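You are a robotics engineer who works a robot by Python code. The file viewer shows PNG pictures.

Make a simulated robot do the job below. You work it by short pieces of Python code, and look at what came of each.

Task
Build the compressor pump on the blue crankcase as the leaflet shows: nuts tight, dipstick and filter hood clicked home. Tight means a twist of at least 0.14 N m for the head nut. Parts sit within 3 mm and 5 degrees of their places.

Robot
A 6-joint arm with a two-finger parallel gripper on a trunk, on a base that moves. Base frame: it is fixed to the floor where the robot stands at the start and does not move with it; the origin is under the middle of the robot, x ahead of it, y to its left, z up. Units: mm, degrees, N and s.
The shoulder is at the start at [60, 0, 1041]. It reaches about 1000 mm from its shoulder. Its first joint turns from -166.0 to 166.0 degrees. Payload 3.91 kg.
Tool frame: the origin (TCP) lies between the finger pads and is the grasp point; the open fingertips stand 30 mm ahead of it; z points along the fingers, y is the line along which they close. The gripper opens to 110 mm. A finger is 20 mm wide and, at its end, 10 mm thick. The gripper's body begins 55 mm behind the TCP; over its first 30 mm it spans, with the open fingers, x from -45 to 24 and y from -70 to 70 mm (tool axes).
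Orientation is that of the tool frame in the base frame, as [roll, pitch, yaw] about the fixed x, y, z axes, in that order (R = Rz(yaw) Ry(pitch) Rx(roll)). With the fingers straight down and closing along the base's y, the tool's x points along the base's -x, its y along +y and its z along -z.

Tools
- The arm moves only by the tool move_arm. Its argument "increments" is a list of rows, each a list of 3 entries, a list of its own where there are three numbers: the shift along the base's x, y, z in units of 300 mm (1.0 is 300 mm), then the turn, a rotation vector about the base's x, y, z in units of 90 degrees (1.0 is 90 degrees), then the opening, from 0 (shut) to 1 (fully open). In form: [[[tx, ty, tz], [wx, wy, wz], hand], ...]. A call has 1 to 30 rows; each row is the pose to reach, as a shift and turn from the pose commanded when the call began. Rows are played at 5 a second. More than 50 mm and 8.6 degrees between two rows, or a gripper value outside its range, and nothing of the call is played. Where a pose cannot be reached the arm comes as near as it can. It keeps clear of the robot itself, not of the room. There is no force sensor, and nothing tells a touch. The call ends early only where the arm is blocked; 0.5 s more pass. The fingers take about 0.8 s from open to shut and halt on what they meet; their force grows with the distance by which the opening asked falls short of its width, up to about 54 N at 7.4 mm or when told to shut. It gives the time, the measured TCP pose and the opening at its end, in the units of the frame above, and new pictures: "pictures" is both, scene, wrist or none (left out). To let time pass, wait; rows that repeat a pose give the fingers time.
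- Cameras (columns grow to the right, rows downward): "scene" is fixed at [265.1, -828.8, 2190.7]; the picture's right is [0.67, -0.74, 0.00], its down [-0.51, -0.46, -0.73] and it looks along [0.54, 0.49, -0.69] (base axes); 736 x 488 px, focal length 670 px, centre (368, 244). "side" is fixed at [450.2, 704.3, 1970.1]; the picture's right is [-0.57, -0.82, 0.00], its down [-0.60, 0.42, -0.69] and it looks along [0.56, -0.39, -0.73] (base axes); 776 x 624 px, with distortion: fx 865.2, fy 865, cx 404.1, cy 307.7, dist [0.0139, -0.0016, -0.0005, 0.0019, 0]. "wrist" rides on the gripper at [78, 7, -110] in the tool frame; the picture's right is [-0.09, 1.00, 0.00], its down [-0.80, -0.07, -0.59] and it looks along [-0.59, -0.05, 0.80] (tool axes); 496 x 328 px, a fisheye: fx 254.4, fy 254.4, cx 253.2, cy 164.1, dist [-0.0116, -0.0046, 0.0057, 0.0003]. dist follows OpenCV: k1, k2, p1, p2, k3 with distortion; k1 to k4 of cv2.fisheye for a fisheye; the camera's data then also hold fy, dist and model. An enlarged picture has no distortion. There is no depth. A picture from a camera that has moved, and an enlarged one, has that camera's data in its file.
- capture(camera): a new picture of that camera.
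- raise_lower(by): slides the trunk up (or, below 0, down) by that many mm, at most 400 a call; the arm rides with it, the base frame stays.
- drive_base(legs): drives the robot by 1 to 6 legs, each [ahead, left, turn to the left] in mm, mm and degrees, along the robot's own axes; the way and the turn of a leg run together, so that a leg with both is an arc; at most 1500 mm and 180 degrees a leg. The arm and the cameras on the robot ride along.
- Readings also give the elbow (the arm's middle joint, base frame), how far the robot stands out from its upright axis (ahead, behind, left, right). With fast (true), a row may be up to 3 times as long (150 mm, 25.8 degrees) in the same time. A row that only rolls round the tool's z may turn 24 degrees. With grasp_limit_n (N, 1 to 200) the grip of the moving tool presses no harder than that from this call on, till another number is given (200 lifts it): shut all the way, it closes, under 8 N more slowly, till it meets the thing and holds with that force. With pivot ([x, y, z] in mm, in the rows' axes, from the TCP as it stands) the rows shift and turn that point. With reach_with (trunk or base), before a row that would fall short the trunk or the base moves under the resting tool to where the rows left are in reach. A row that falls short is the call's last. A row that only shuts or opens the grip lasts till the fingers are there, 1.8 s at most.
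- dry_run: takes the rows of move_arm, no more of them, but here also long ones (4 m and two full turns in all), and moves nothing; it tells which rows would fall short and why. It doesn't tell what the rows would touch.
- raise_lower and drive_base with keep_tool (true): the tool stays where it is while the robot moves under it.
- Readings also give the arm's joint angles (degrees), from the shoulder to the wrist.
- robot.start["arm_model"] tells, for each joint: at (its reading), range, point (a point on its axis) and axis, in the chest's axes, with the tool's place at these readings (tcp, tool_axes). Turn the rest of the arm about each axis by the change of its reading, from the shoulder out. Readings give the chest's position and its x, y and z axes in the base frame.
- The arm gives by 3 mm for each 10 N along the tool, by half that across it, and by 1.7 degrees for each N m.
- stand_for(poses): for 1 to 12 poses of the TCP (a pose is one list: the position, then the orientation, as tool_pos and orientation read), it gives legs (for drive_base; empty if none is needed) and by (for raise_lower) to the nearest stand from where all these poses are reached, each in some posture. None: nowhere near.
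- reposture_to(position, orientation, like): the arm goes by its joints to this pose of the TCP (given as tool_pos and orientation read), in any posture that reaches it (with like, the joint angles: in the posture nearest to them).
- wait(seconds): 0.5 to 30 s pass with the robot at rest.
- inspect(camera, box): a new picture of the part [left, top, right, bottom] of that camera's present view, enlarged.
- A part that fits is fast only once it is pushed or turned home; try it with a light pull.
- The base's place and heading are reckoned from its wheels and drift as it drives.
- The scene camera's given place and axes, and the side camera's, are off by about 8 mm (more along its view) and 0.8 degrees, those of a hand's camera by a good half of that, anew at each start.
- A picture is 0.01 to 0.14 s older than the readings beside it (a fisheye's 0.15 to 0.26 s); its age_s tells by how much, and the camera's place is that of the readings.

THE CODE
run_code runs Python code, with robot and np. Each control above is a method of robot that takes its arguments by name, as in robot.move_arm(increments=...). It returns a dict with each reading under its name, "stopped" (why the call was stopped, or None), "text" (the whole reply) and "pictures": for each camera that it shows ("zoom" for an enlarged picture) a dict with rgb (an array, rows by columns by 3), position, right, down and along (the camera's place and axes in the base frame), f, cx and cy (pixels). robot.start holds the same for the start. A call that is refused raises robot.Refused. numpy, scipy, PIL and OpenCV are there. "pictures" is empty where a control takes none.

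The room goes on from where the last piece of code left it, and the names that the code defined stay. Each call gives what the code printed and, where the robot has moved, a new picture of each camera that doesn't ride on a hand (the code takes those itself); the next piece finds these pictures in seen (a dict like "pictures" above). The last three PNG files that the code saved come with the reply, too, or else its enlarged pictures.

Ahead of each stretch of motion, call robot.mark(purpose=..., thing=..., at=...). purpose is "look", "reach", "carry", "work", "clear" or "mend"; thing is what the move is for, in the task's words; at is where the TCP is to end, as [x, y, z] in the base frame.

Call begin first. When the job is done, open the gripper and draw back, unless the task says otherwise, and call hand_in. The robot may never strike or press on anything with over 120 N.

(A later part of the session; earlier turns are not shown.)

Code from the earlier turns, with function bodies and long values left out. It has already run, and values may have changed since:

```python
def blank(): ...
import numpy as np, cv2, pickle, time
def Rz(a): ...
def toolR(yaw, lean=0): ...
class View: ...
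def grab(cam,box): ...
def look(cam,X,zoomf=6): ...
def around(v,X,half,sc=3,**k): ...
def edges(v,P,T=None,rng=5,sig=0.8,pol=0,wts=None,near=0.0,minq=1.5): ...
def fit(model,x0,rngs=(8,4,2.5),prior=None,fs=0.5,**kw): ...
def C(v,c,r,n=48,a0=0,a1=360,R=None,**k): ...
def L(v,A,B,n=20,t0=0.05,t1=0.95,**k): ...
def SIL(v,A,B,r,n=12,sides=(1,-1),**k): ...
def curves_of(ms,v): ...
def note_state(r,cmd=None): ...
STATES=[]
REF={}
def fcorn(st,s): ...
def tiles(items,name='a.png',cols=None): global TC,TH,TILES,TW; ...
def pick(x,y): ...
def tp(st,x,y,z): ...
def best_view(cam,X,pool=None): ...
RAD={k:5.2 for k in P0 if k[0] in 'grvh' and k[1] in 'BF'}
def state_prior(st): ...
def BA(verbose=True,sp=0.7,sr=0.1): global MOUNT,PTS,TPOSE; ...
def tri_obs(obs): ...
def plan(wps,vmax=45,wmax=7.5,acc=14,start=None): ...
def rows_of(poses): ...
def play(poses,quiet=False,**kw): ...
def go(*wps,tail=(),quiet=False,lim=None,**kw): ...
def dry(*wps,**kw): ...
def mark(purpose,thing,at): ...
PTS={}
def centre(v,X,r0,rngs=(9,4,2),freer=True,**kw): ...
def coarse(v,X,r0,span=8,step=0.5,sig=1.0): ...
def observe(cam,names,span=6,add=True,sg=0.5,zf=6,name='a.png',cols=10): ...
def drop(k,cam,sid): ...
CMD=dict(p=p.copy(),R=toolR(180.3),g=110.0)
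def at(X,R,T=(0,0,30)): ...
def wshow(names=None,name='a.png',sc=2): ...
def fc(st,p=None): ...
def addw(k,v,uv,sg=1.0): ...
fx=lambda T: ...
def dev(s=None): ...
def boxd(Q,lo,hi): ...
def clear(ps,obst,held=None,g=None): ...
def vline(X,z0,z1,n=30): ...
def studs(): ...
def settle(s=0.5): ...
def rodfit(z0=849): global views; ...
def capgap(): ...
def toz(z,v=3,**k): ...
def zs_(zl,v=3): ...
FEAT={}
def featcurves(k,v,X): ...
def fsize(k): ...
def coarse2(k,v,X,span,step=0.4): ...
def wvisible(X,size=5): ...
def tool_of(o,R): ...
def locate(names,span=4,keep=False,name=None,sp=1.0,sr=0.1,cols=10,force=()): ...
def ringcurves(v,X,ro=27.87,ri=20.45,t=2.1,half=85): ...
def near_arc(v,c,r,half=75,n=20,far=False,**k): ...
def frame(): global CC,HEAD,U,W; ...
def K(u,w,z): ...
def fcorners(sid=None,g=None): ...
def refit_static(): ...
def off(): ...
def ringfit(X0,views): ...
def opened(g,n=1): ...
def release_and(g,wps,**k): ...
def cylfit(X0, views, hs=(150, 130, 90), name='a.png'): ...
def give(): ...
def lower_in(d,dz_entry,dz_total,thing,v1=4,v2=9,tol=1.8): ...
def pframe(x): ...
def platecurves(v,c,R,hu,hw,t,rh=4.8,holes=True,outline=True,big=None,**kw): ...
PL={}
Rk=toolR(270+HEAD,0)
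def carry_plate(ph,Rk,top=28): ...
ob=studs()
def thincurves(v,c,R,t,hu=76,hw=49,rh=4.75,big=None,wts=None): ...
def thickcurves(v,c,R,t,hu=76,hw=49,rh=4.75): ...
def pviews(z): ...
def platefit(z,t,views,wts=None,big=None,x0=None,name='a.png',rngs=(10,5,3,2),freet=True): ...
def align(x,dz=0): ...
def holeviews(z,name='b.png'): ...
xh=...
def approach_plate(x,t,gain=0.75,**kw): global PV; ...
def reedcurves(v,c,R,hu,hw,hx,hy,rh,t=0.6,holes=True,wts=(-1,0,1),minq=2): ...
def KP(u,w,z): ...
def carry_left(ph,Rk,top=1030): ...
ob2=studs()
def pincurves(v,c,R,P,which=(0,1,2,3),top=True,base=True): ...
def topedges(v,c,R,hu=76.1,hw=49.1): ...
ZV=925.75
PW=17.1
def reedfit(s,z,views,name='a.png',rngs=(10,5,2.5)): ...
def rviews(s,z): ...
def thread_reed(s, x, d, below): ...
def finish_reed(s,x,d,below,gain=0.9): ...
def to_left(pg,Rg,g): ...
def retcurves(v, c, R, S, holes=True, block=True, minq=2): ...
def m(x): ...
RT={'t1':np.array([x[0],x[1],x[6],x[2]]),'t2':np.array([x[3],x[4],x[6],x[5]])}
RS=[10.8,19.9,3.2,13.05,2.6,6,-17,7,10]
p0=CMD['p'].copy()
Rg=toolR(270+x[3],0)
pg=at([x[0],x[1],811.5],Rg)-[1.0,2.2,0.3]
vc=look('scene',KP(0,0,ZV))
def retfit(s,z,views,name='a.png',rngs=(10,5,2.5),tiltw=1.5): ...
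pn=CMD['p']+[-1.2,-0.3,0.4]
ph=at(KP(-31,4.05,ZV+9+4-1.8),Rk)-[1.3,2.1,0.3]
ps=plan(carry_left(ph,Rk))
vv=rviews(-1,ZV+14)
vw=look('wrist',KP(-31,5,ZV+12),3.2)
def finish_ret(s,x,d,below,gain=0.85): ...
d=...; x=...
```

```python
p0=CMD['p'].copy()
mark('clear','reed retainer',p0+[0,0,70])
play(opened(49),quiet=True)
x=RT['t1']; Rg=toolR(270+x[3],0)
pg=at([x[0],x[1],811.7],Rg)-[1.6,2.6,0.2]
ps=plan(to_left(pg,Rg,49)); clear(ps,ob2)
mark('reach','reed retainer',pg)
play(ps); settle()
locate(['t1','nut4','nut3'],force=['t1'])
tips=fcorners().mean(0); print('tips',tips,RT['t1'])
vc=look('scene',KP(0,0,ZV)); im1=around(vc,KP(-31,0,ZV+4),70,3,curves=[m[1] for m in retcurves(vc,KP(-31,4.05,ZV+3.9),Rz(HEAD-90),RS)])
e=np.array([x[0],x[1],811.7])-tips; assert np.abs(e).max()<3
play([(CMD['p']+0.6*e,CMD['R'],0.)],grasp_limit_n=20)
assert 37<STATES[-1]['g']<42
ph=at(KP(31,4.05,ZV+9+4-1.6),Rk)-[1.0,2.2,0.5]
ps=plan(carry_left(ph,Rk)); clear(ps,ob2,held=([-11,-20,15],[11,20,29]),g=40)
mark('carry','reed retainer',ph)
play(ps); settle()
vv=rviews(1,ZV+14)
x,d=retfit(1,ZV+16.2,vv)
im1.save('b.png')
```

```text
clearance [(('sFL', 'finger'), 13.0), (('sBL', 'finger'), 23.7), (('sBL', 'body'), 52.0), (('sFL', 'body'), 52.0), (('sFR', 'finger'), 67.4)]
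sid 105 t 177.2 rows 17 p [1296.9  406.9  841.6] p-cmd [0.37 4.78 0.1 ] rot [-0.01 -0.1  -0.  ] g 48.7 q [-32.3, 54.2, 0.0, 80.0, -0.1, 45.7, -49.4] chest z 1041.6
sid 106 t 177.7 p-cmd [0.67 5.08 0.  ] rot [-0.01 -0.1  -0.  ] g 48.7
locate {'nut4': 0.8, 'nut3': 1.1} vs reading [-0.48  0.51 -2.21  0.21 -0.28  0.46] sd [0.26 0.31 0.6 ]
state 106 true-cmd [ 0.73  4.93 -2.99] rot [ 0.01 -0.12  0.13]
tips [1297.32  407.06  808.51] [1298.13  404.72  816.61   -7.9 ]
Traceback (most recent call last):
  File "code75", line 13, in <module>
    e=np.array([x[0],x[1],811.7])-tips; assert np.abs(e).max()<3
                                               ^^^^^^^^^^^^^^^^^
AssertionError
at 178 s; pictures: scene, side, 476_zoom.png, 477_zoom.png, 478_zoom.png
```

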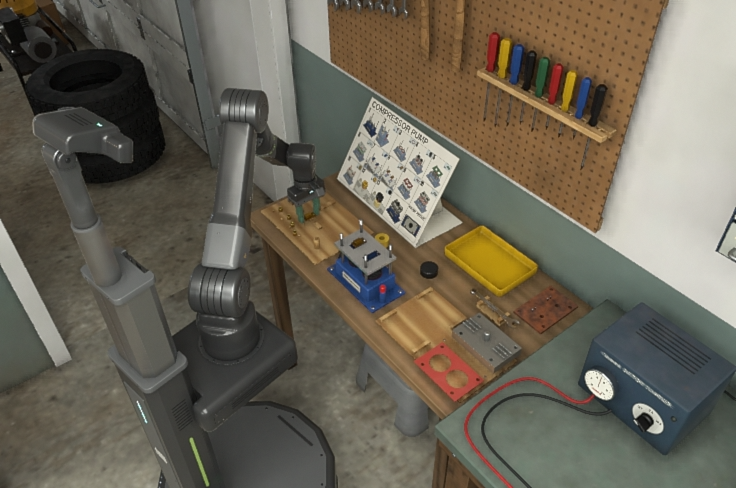

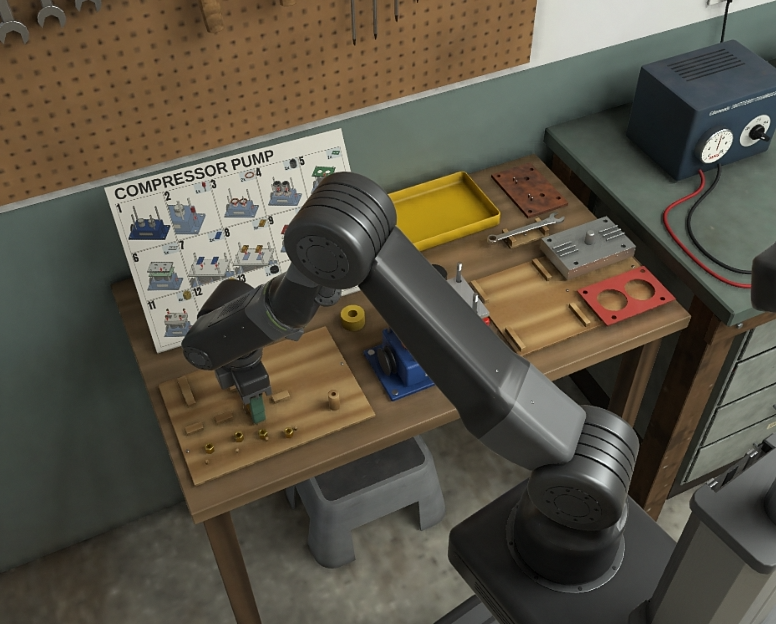

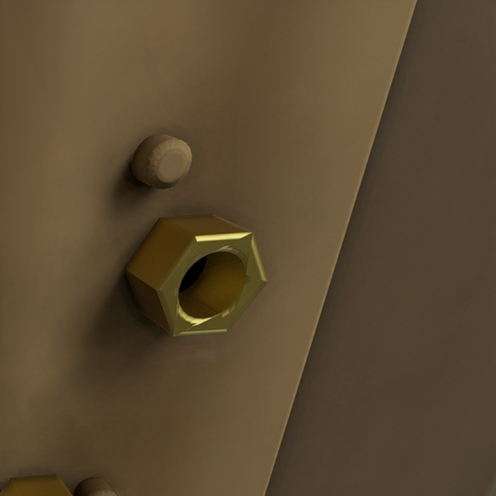

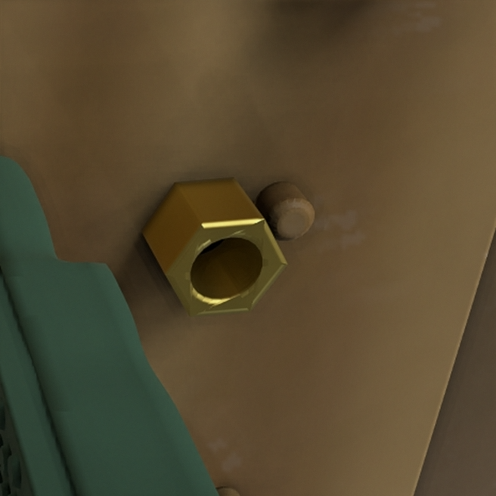

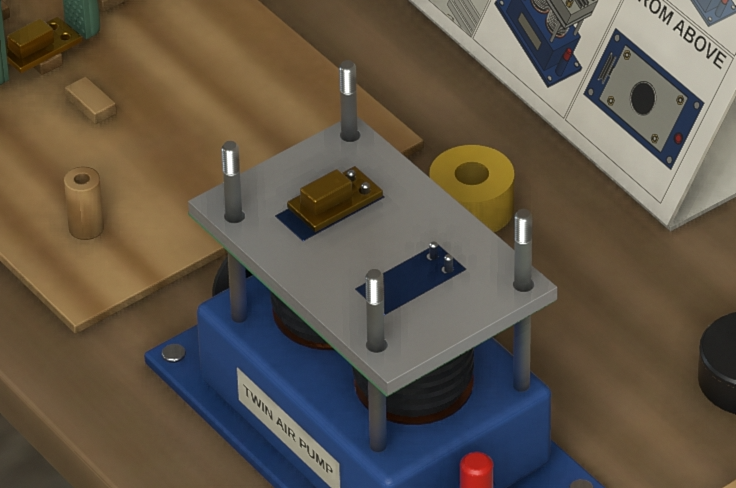

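```python
X=PTS['t1']; F=fcorners()
vw=look('wrist',X,3); vs=look('side',X); vc=look('scene',X)
tiles([(v,X,h,220/h,dict(pts=[F],gamma=0.75,curves=[m[1] for m in featcurves('t1',v,X)])) for v,h in ((vw,170),(vs,110),(vc,80))],'a.png')
```

```text
at 178 s; pictures: a.png
```

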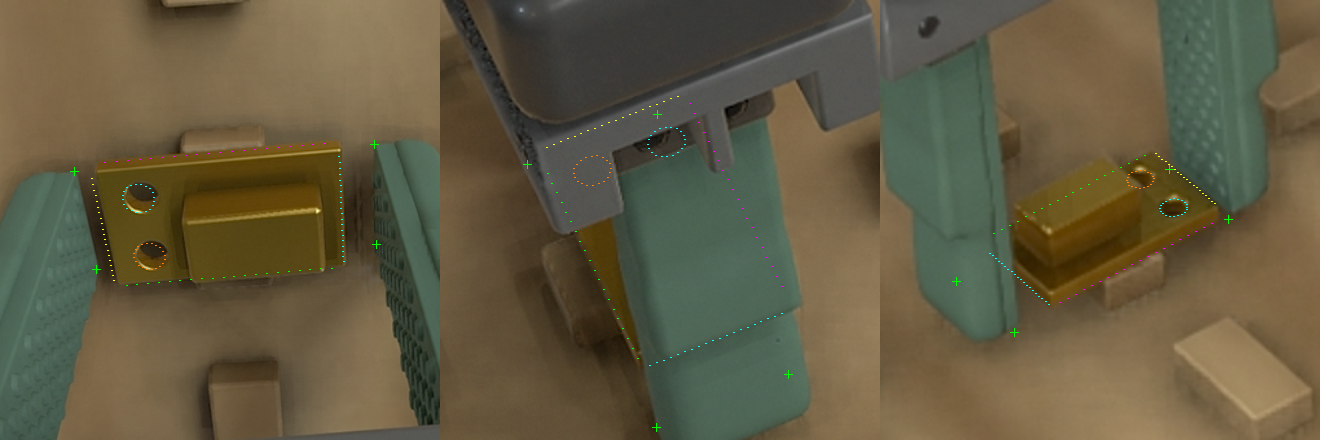

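```python
play([(CMD['p']+[0.4,-1.0,0.6],CMD['R'],0.)],grasp_limit_n=20)
assert 37<STATES[-1]['g']<42
ph=at(KP(31,4.05,ZV+9+4-1.8),Rk)-[1.0,2.2,0.5]
ps=plan(carry_left(ph,Rk)); clear(ps,ob2,held=([-11,-20,15],[11,20,29]),g=40)
mark('carry','reed retainer',ph)
play(ps); settle()
vv=rviews(1,ZV+14)
x,d=retfit(1,ZV+16.2,vv)
p,R=state_prior(STATES[-1]); print('tips by reading',(p+R@[0,0,30])[2])
```

```text
sid 107 t 179.0 rows 1 p [1296.6  404.6  840.4] p-cmd [-0.33  3.48 -1.7 ] rot [-0.28  0.14  0.1 ] g 39.7 q [-32.1, 54.2, 0.0, 79.8, -0.2, 46.1, -49.6] chest z 1041.5
clearance [(('sFR', 'finger'), 7.6), (('sBR', 'finger'), 16.9), (('sFR', 'held'), 19.0), (('sBR', 'held'), 20.9), (('sBL', 'finger'), 32.6)]
sid 108 t 183.0 rows 18 p [1216.8   56.6  966.6] p-cmd [-0.44  0.2   0.15] rot [0.03 0.2  0.32] g 39.7 q [6.5, 30.4, 0.0, 98.6, 0.0, 51.0, -86.9] chest z 1042.5
sid 109 t 183.5 p-cmd [-0.54  0.3   0.65] rot [0.02 0.1  0.32] g 39.7
ret [1217.84   56.94  942.48   -9.14    0.18    0.05] 0.2 0.9 hole-pin uwz [array([ 1.61, -0.16,  4.53]), array([ 1.61, -0.09,  4.5 ])]
tips by reading 937.1000456926014
at 184 s; pictures: scene, side, a.png
```

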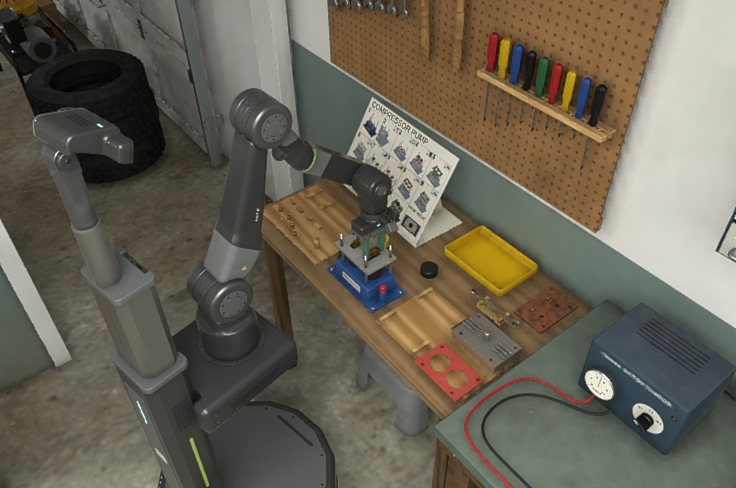

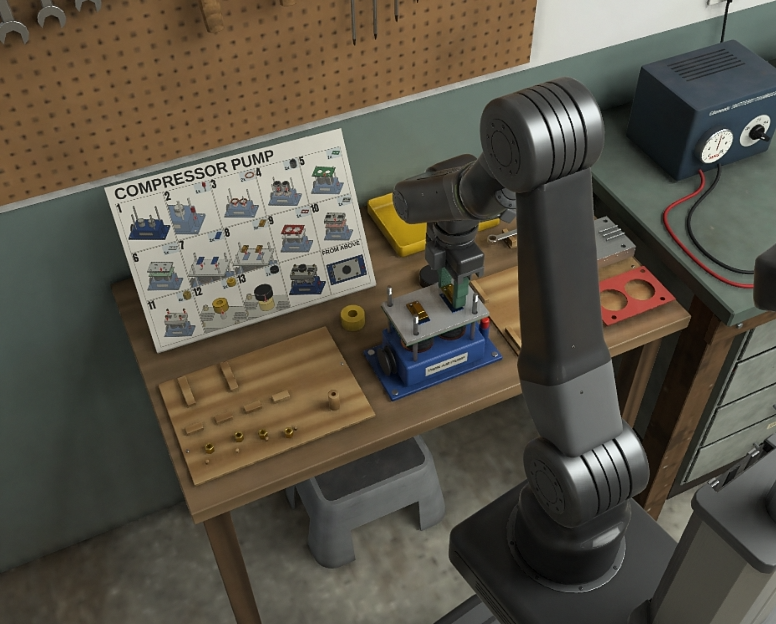

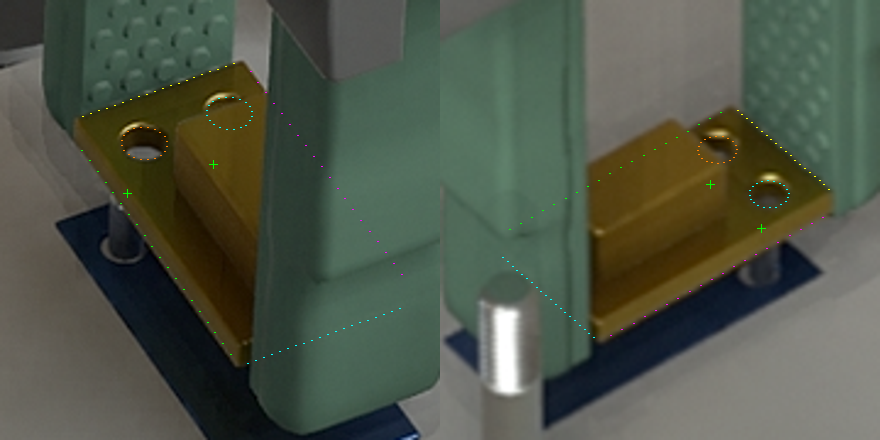

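```python
mark('carry','reed retainer',CMD['p']-[0,0,10])
go(dict(p=CMD['p']-[d[0]*0.55,d[1]*0.55,d[2]-1.6],R=Rz(-0.25)@CMD['R'],v=3)); settle()
x,d=retfit(1,ZV+13.8,rviews(1,ZV+12),name=None)
if np.linalg.norm(d[:2])<1.8 and d[2]>0: x,d=finish_ret(1,x,d,2.5)
else: blank()
```

```text
sid 110 t 184.6 rows 2 p [1217.8   58.5  964.1] p-cmd [0.35 1.24 0.56] rot [0.12 0.08 0.07] g 39.7 q [6.3, 30.7, 0.0, 98.6, 0.0, 50.7, -86.2] chest z 1042.5
sid 111 t 185.1 p-cmd [ 0.45  1.44 -0.64] rot [ 0.13  0.18 -0.03] g 39.7
ret [1218.22   58.54  939.53   -9.58    0.25    0.  ] 0.22 0.91 hole-pin uwz [array([0.07, 0.  , 1.6 ]), array([ 0.07, -0.01,  1.55])]
sid 112 t 186.4 rows 4 p [1217.1   59.6  957.9] p-cmd [-0.37  2.28  1.15] rot [-0.06  0.21 -0.13] g 39.7 q [6.0, 31.4, 0.0, 98.9, -0.2, 49.8, -85.8] chest z 1042.6
sid 113 t 186.9 p-cmd [-0.27  2.28  1.05] rot [-0.15  0.33 -0.13] g 39.7
ret [1218.64   59.41  933.34   -9.99    0.05    0.11] 0.24 0.75 hole-pin uwz [array([-0.76,  0.31, -4.64]), array([-0.76,  0.21, -4.64])]
at 187 s; pictures: scene, side, a.png
```

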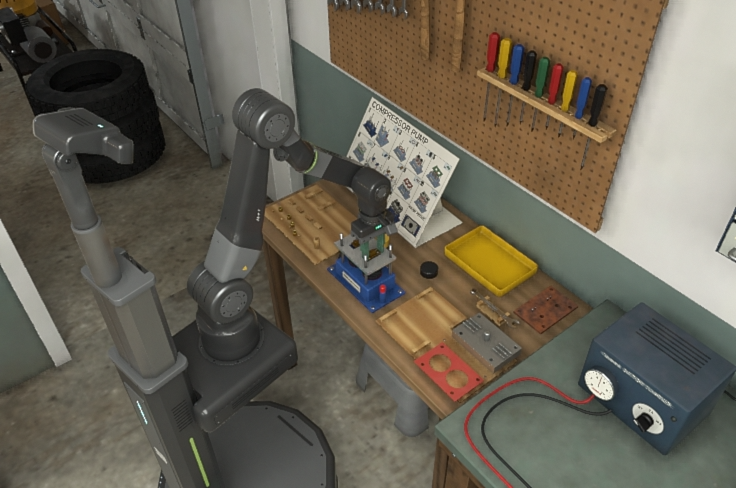

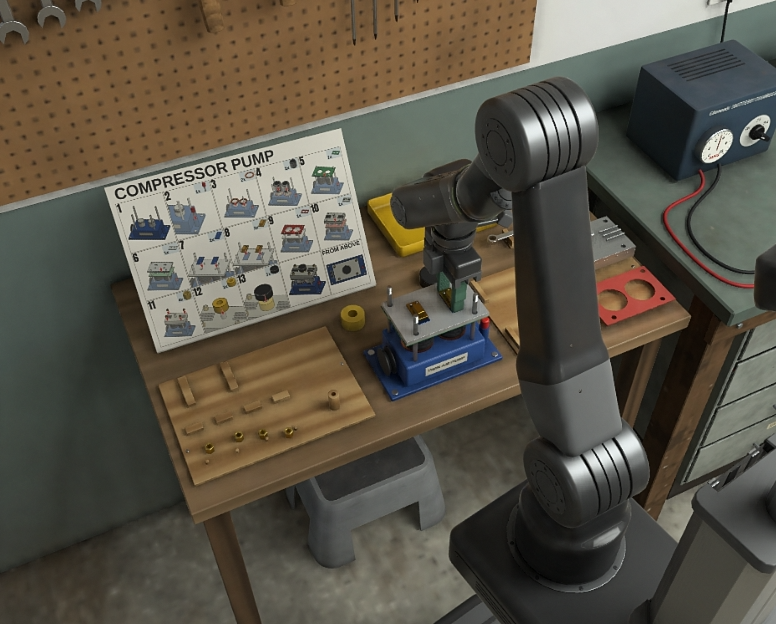

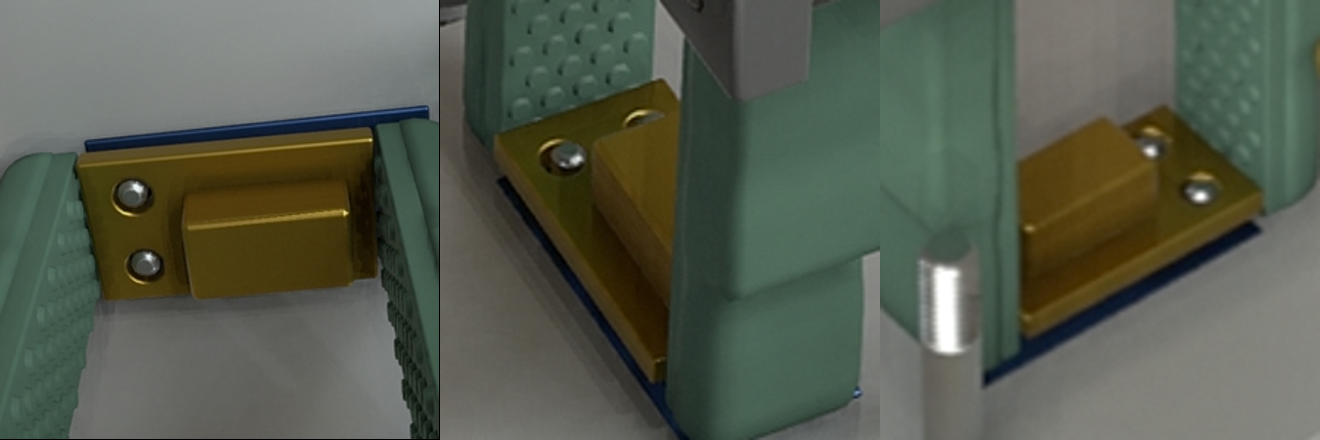

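```python
p0=CMD['p'].copy()
mark('clear','reed retainer',p0+[0,0,70])
play(opened(49),quiet=True)
x=PL['r']; Rg=toolR(270+x[3],0)
pg=at([x[0],x[1],812.3],Rg)-[0.3,1.0,-0.3]
wps=[dict(p=[p0[0],p0[1],1035],r=25,v=30),dict(p=[p0[0]-25,p0[1]-120,1038],g=70,r=60),dict(p=pg+[0,5,130],R=Rg,g=110,r=80),dict(p=pg+[0,0,25],r=10),dict(p=pg,v=11)]
ps=plan(wps); clear(ps,ob2)
mark('reach','red gasket',pg)
play(ps); settle()
locate(['rBR','rFR','hFR','hBR'])
print('tips',fcorners().mean(0),PL['r'])
wshow([],'b.png')
VV=[look('side',KP(0,0,ZV+4)),look('scene',KP(0,0,ZV+4))]
for s in (-1,1): retfit(s,ZV+4,VV,name=None,rngs=(4,2.5),tiltw=0.5)
tiles([(v,KP(0,0,ZV+3),h,300/h,dict(curves=[m[1] for s in (-1,1) for m in reedcurves(v,KP(s*31,0.1,ZV+0.6),Rz(HEAD-90),11,24,5.5,17,2.6,holes=False)])) for v,h in zip(VV,(190,130))],'a.png')
```

```text
clearance [(('sFR', 'finger'), 7.1), (('sBR', 'finger'), 17.7), (('sFR', 'body'), 51.5), (('sBR', 'body'), 52.1), (('sFL', 'body'), 65.8)]
sid 115 t 191.8 rows 18 p [1121.1 -281.9  842.3] p-cmd [ 0.14  2.89 -0.3 ] rot [-0.08  0.12 -0.2 ] g 110.1 q [48.2, 54.3, 0.0, 79.5, -0.2, 46.1, -128.0] chest z 1041.7
sid 116 t 192.3 p-cmd [ 0.04  2.79 -0.1 ] rot [-0.08  0.12 -0.2 ] g 110.1
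locate {'rBR': 0.9, 'rFR': 0.4, 'hFR': 0.4} vs reading [-1.03 -0.68 -0.02 -0.22  0.46  0.04] sd [0.12 0.07 0.2 ]
state 116 true-cmd [ 0.31  1.41 -0.83] rot [-0.09  0.11 -0.11]
tips [1121.21 -283.42  811.77] [1121.26 -283.79  817.55   -9.5    75.69   49.07    4.61]
ret [1228.22  120.47  930.54   -9.9    -0.25   -0.02] 0.25 0.84 hole-pin uwz [array([-0.56, -0.35, -7.42]), array([-0.56, -0.42, -7.37])]
ret [1218.65   59.36  930.45  -11.03   -0.63   -0.05] 0.21 0.91 hole-pin uwz [array([-0.43,  0.43, -7.52]), array([-0.44,  0.14, -7.4 ])]
at 192 s; pictures: scene, side, b.png, a.png
```

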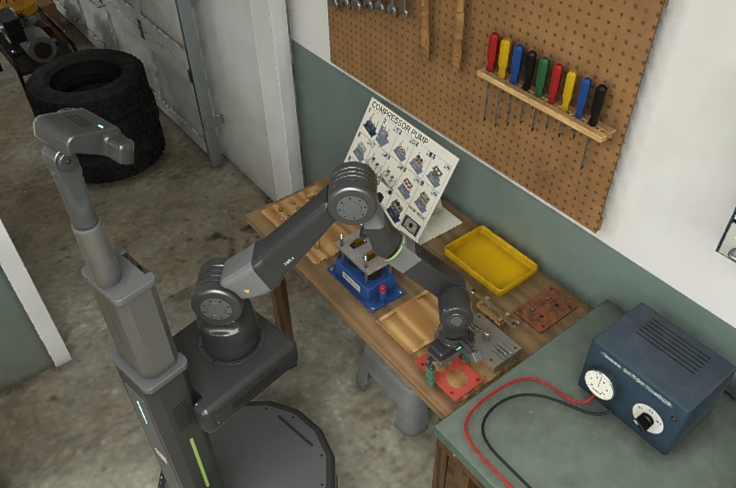

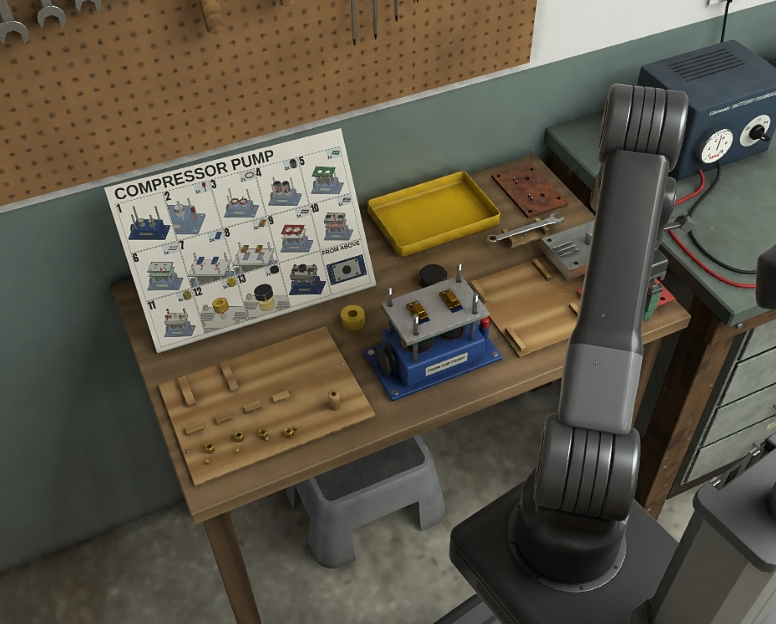

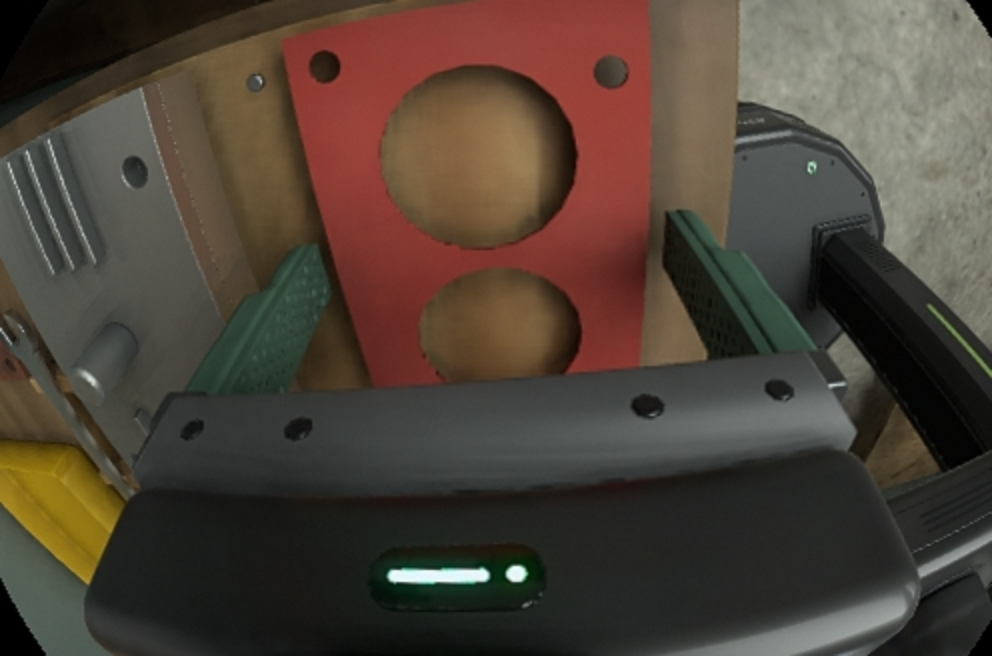

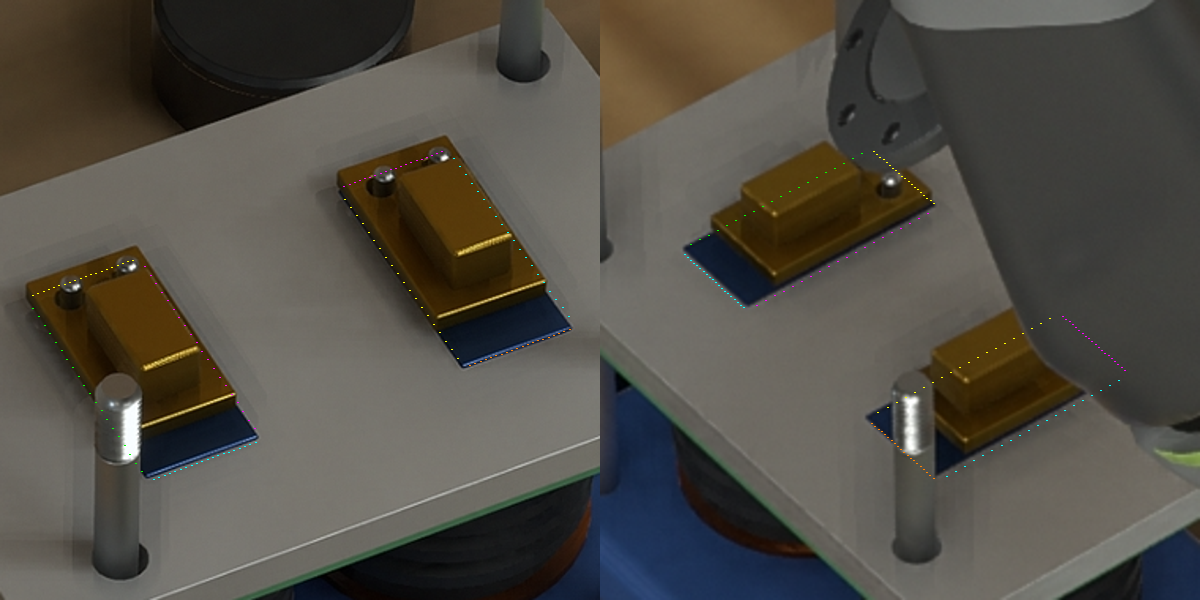

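```python
c,R=pframe(PL['r'][:4]); vs_=[REF['s4'],REF['R1b','scene'],REF['R2b','scene']]
y,info=fit(lambda y:sum([thincurves(v,c,R,1.5,big=(y[0],y[1]),wts=[1,-1.3,0]) for v in vs_],[]),[31,28],rngs=(6,3,2)); print('big holes',y,info['inl']); BIGR=tuple(y)
play([(CMD['p']+[0,-0.2,0.8],CMD['R'],0.)],grasp_limit_n=35)
assert 94<STATES[-1]['g']<99
ph=at(K(0,0,969.2+4.5-3.4),Rk)-[1.0,2.4,0.3]
ps=plan(carry_plate(ph,Rk))
clear(ps,ob,held=([-76,-49,24],[76,49,27]),g=98)
mark('carry','red gasket',ph)
play(ps); settle()
PV=pviews(975)
x=platefit(975.3,1.5,PV,wts=[1,-1.3,0],big=BIGR)
print(align(x)[0]-CMD['p'])
```

```text
big holes [31.03 27.75] 0.9527186761229315
sid 117 t 194.1 rows 1 p [1120.9 -284.1  844.4] p-cmd [-0.06  0.89  1.  ] rot [ 0.13  0.18 -0.2 ] g 97.4 q [48.2, 54.2, 0.0, 79.3, -0.2, 46.6, -128.0] chest z 1041.6
clearance [(('sBL', 'held'), 4.0), (('sBR', 'held'), 4.0), (('sFL', 'held'), 4.0), (('sFR', 'held'), 4.0), (('sBR', 'finger'), 31.2)]
sid 118 t 199.1 rows 20 p [1218.3   90.4 1002.5] p-cmd [-0.47  2.15  2.5 ] rot [ 0.13  0.18 -0.18] g 97.4 q [1.9, 26.4, 0.0, 97.5, 0.0, 56.3, -81.8] chest z 1040.6
sid 119 t 199.6 p-cmd [-0.47  2.15  2.6 ] rot [ 0.13  0.18 -0.18] g 97.4
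plate [1219.2    90.95  975.01   -9.49    0.04    0.13    1.76    0.04] 0.26 0.93
 hole-stud (u,w), bottom z: [('sBL', [-0.19, -0.7, 973.18]), ('sBR', [-0.36, -0.59, 973.13]), ('sFL', [-0.05, -0.59, 973.35]), ('sFR', [-0.2, -0.57, 973.32])]
[ 0.51 -0.28  0.  ]
at 200 s; pictures: scene, side, a.png
```

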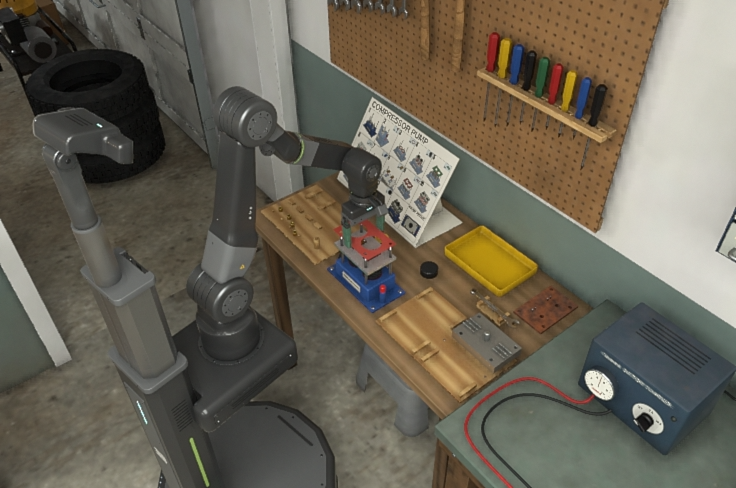

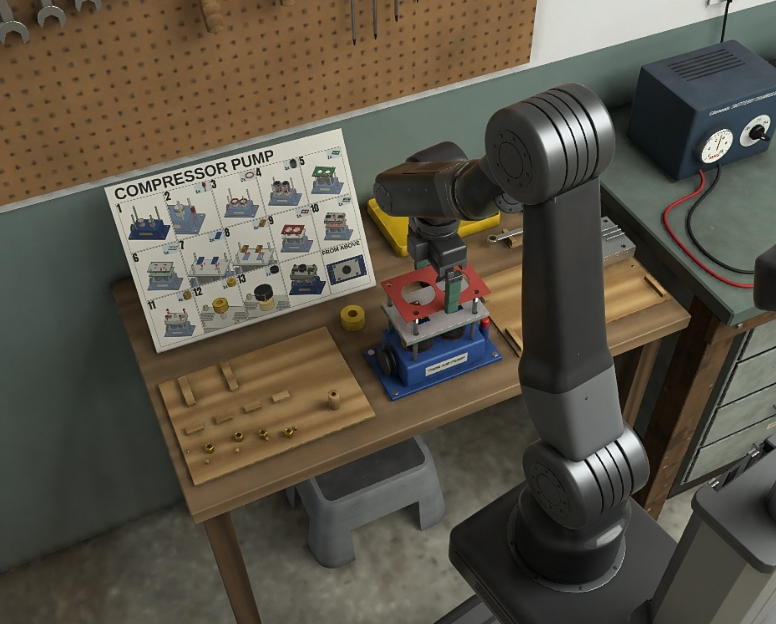

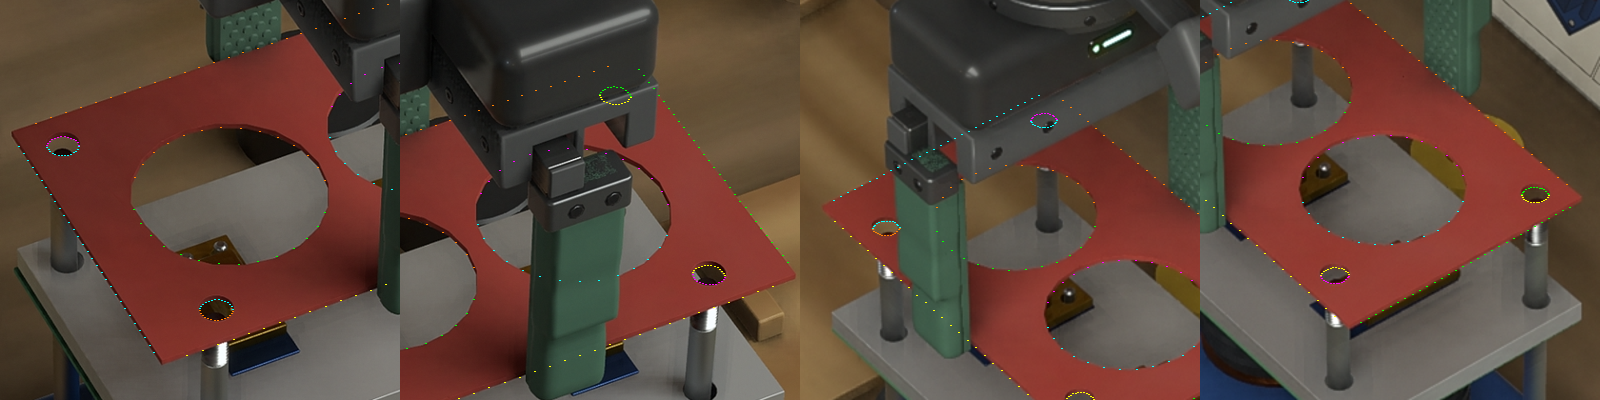

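```python
ok=lower_in([0.35,-0.35],9,44.3,'red gasket',v1=3,v2=10,tol=2.0); settle()
PV=pviews(930)
x=platefit(930.5,1.5,PV,wts=[1,-1.3,0],big=BIGR)
```

```text
sid 120 t 200.9 rows 4 p [1218.8   88.7  992.6] p-cmd [-0.32  0.8   1.6 ] rot [ 0.13  0.18 -0.18] g 97.4 q [2.1, 27.3, 0.0, 98.0, 0.1, 54.9, -82.1] chest z 1040.6
sid 121 t 202.1 rows 5 p [1217.5   90.2  956.7] p-cmd [-1.62  2.3   1.  ] rot [-0.   -0.   -0.18] g 97.4 q [1.8, 30.8, 0.0, 100.3, -0.1, 48.7, -81.8] chest z 1040.7
give -1.6000000000000227
sid 122 t 202.6 p-cmd [-1.62  2.3   1.1 ] rot [-0.   -0.   -0.18] g 97.4
plate [1218.88   90.86  930.08   -9.49    0.14   -0.14    1.48    0.16] 0.27 0.9
 hole-stud (u,w), bottom z: [('sBL', [-0.04, -0.98, 928.86]), ('sBR', [-0.21, -0.88, 928.49]), ('sFL', [0.09, -0.88, 928.69]), ('sFR', [-0.07, -0.86, 928.38])]
at 203 s; pictures: scene, side, a.png
```

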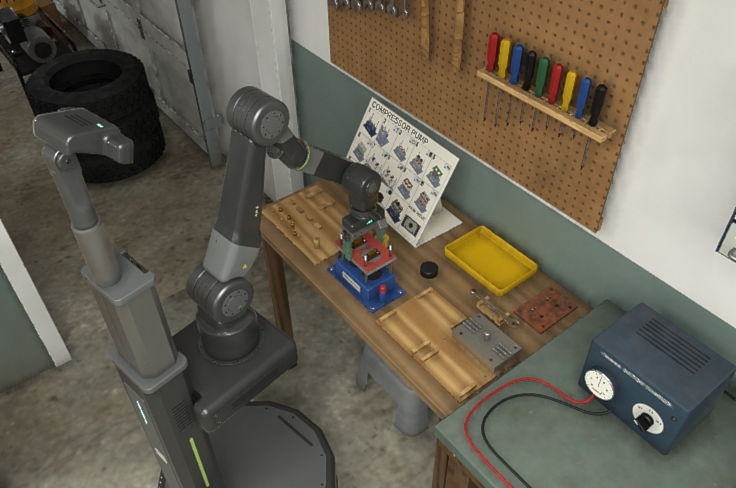

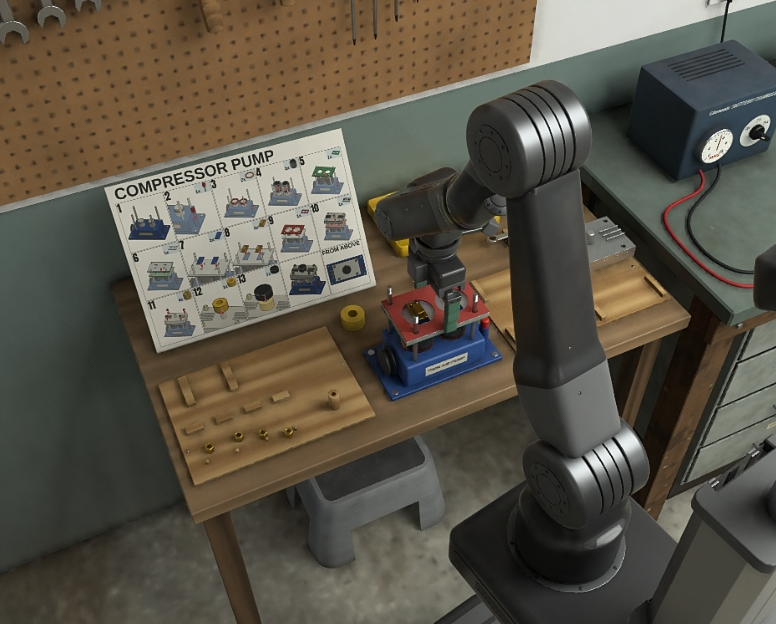

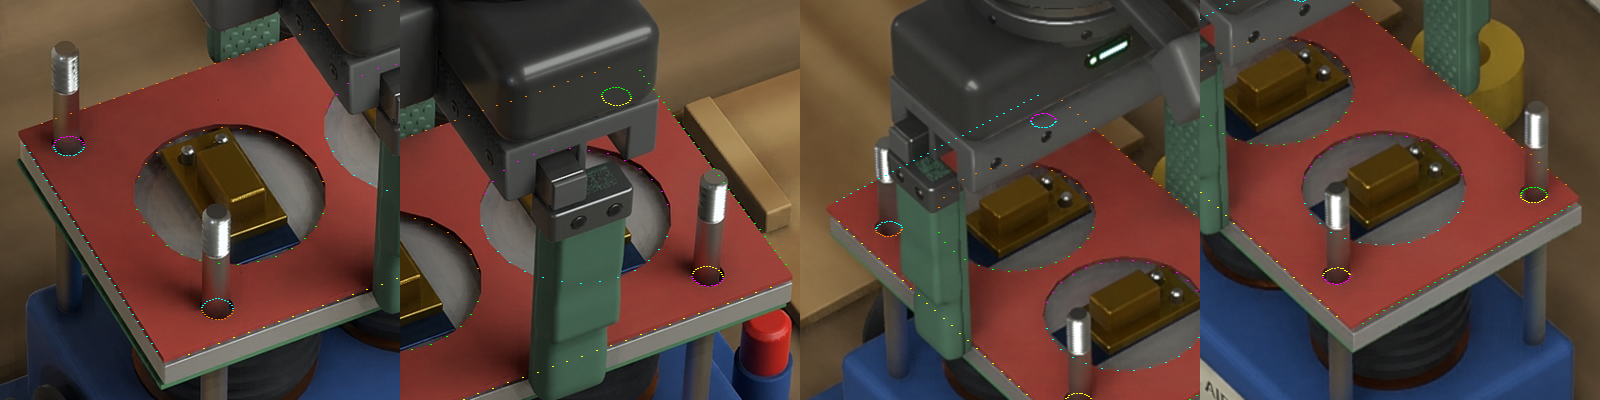

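```python
p0=CMD['p'].copy()
mark('clear','red gasket',p0+[0,0,70])
play(opened(110),quiet=True)
Rg=toolR(270+xh[3],0)
pg=at([xh[0],xh[1],821.5],Rg)-[0.7,1.5,-0.7]
wps=[dict(p=[p0[0],p0[1],1035],r=28,v=30),dict(p=[p0[0]+8,p0[1]-130,1038],r=60),dict(p=pg+[0,5,130],R=Rg,r=80),dict(p=pg+[0,0,35],r=10),dict(p=pg,v=14)]
ps=plan(wps); clear(ps,ob2)
mark('reach','cylinder head',pg)
play(ps); settle()
locate(['hBR','hFR'])
print('tips',fcorners().mean(0),xh)
wshow([],'b.png')
VV=[look('side',KP(0,0,ZV+4)),look('scene',KP(0,0,ZV+4))]
x=platefit(927.5,1.5,VV[:1],wts=[1,-1.3,0],big=BIGR,name=None,rngs=(4,2))
tiles([(v,KP(0,0,ZV+3),h,300/h) for v,h in zip(VV,(290,200))],'a.png')
```

```text
clearance [(('sFR', 'finger'), 37.7), (('sFL', 'finger'), 46.0), (('sBR', 'finger'), 46.1), (('sFL', 'body'), 51.6), (('sBL', 'body'), 54.9)]
sid 124 t 207.9 rows 19 p [1247.8 -302.9  853. ] p-cmd [-1.26  3.94  0.8 ] rot [ 0.02  0.1  -0.18] g 110.0 q [41.0, 62.4, 0.0, 58.2, 0.0, 59.3, -121.0] chest z 1041.0
sid 125 t 208.4 p-cmd [-1.26  3.84  0.6 ] rot [ 0.02  0.1  -0.18] g 110.0
locate {'hBR': 0.1, 'hFR': 0.1} vs reading [ 0.36 -0.42  0.04 -0.02  0.   -0.2 ] sd [0.12 0.08 0.29]
state 125 true-cmd [ 0.14  3.01 -0.41] rot [ 0.04  0.02 -0.12]
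tips [1249.2  -303.81  821.79] [1249.76 -305.34  840.99   -9.52   -0.03   -0.02   25.4     0.15]
plate [1218.19   91.42  928.93   -9.55   -0.03   -0.05    1.76   -0.06] 0.18 0.94
 hole-stud (u,w), bottom z: [('sBL', [-0.45, -1.7, 927.18]), ('sBR', [-0.62, -1.73, 927.23]), ('sFL', [-0.39, -1.6, 927.12]), ('sFR', [-0.54, -1.69, 927.16])]
at 208 s; pictures: scene, side, b.png, a.png
```

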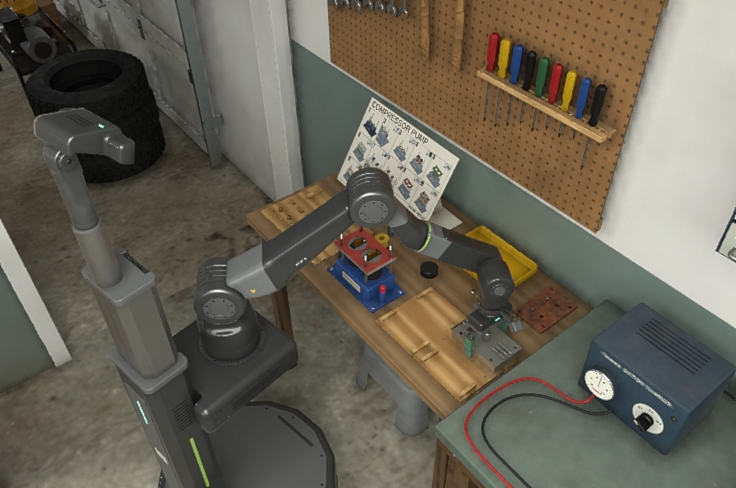

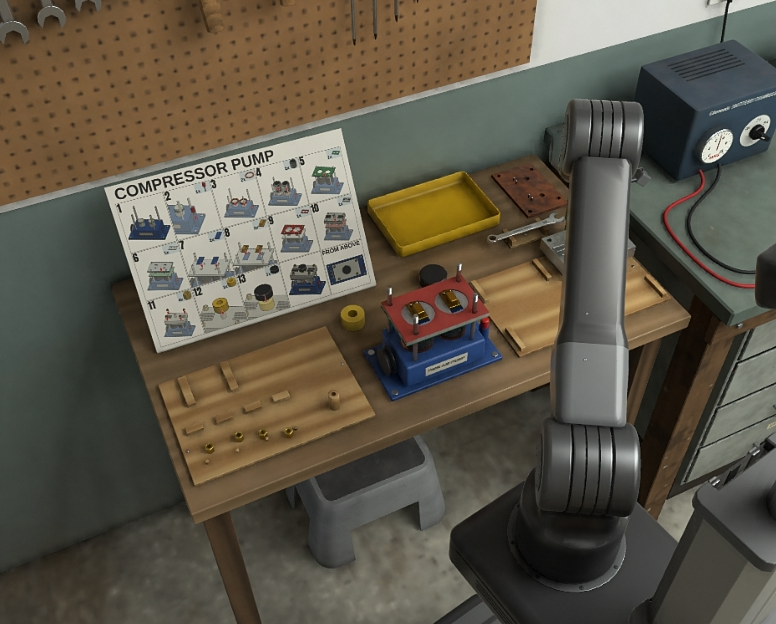

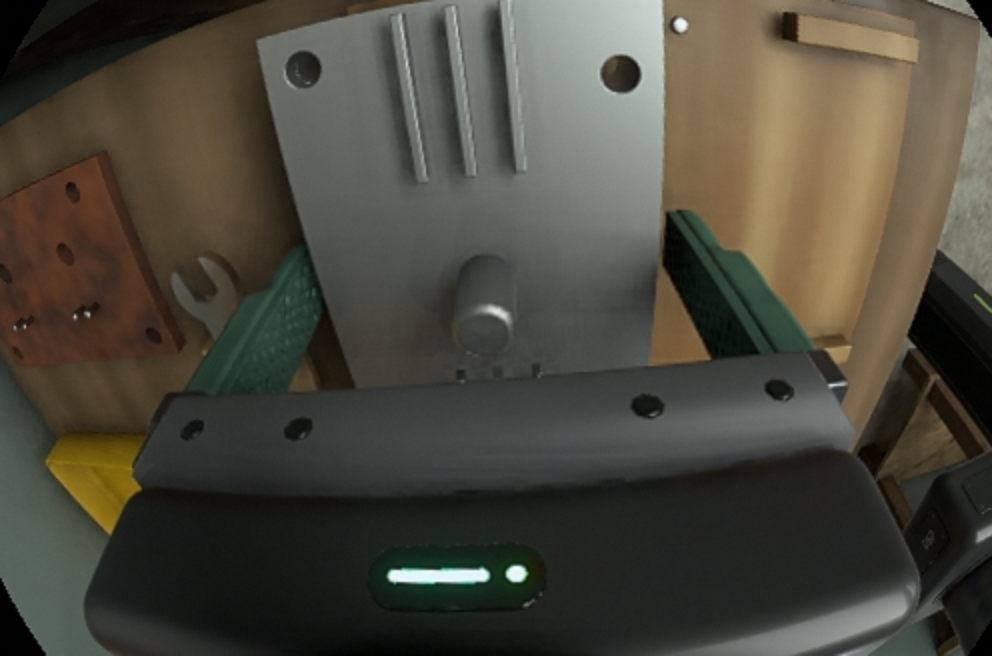

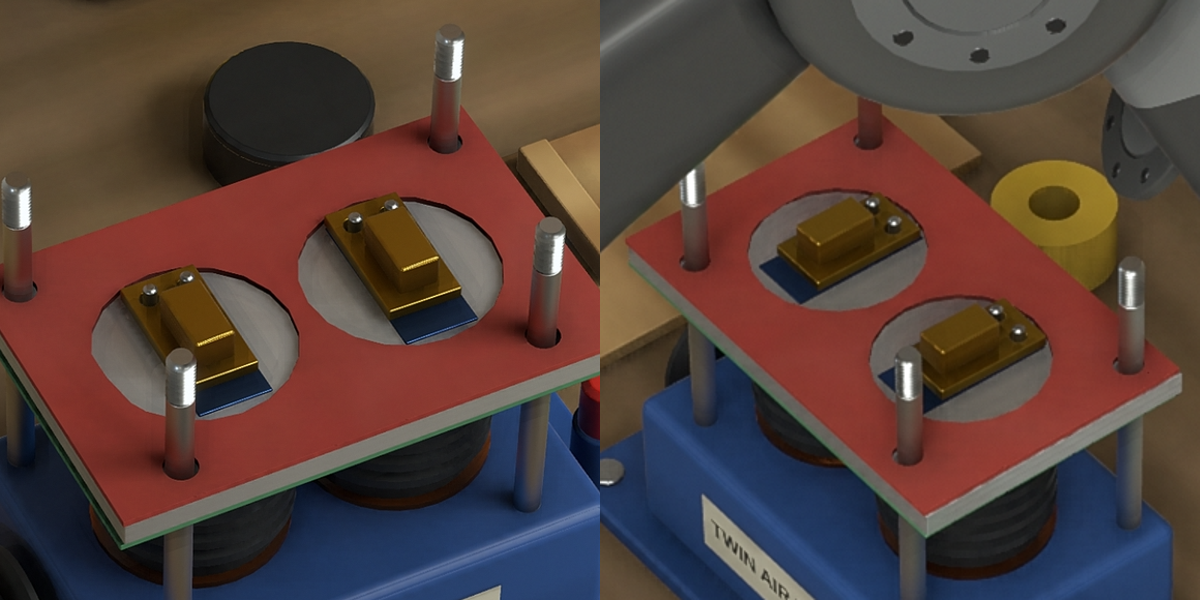

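```python
x=platefit(927.5,1.5,VV,wts=[1,-1.3,0],big=BIGR,name=None,rngs=(4,2))
assert abs(x[2]-927.6)<0.7 and abs(x[4])<0.5 and abs(x[5])<0.5
play([(CMD['p']+[0.3,-1.0,0],CMD['R'],0.)],grasp_limit_n=200)
assert 94<STATES[-1]['g']<99
ph=at(K(0,0,969.2+6.5+6.8),Rk)-[0.7,2.2,0.3]
ps=plan(carry_plate(ph,Rk),acc=9,vmax=40)
clear(ps,ob,held=([-76,-49,10],[76,49,37]),g=98)
mark('carry','cylinder head',ph)
play(ps); settle()
PV=pviews(990)
x=platefit(1000.5,25.4,PV,freet=False,rngs=(12,6,3,2))
print(align(x)[0]-CMD['p'])
```

```text
plate [1219.01   90.79  927.78   -9.52   -0.     -0.06    1.58    0.07] 0.23 0.92
 hole-stud (u,w), bottom z: [('sBL', [0.02, -0.82, 926.24]), ('sBR', [-0.15, -0.78, 926.22]), ('sFL', [0.12, -0.71, 926.17]), ('sFR', [-0.04, -0.75, 926.15])]
sid 126 t 209.4 rows 1 p [1248.5 -305.1  850.9] p-cmd [-0.86  2.74 -1.3 ] rot [ 0.12  0.08 -0.18] g 97.9 q [41.2, 62.7, 0.0, 57.7, 0.0, 59.6, -121.1] chest z 1041.0
clearance [(('sBL', 'held'), 6.2), (('sBR', 'held'), 6.2), (('sFL', 'held'), 6.2), (('sFR', 'held'), 6.2), (('sFR', 'finger'), 42.5)]
sid 127 t 214.7 rows 22 p [1220.2   91.2 1014.4] p-cmd [1.13 2.75 2.2 ] rot [ 0.13  0.18 -0.18] g 97.9 q [1.7, 25.1, 0.0, 96.6, 0.1, 58.4, -81.8] chest z 1040.7
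sid 128 t 215.2 p-cmd [1.23 2.75 2.3 ] rot [ 0.12  0.08 -0.18] g 97.9
plate [1220.13   92.1  1003.39   -9.56   -0.05    0.1    25.55    0.09] 0.23 0.95
 hole-stud (u,w), bottom z: [('sBL', [-1.4, 0.08, 977.71]), ('sBR', [-1.56, 0.01, 977.86]), ('sFL', [-1.36, 0.17, 977.84]), ('sFR', [-1.51, 0.06, 977.96])]
[-0.38 -1.45 -0.  ]
at 215 s; pictures: scene, side, a.png
```

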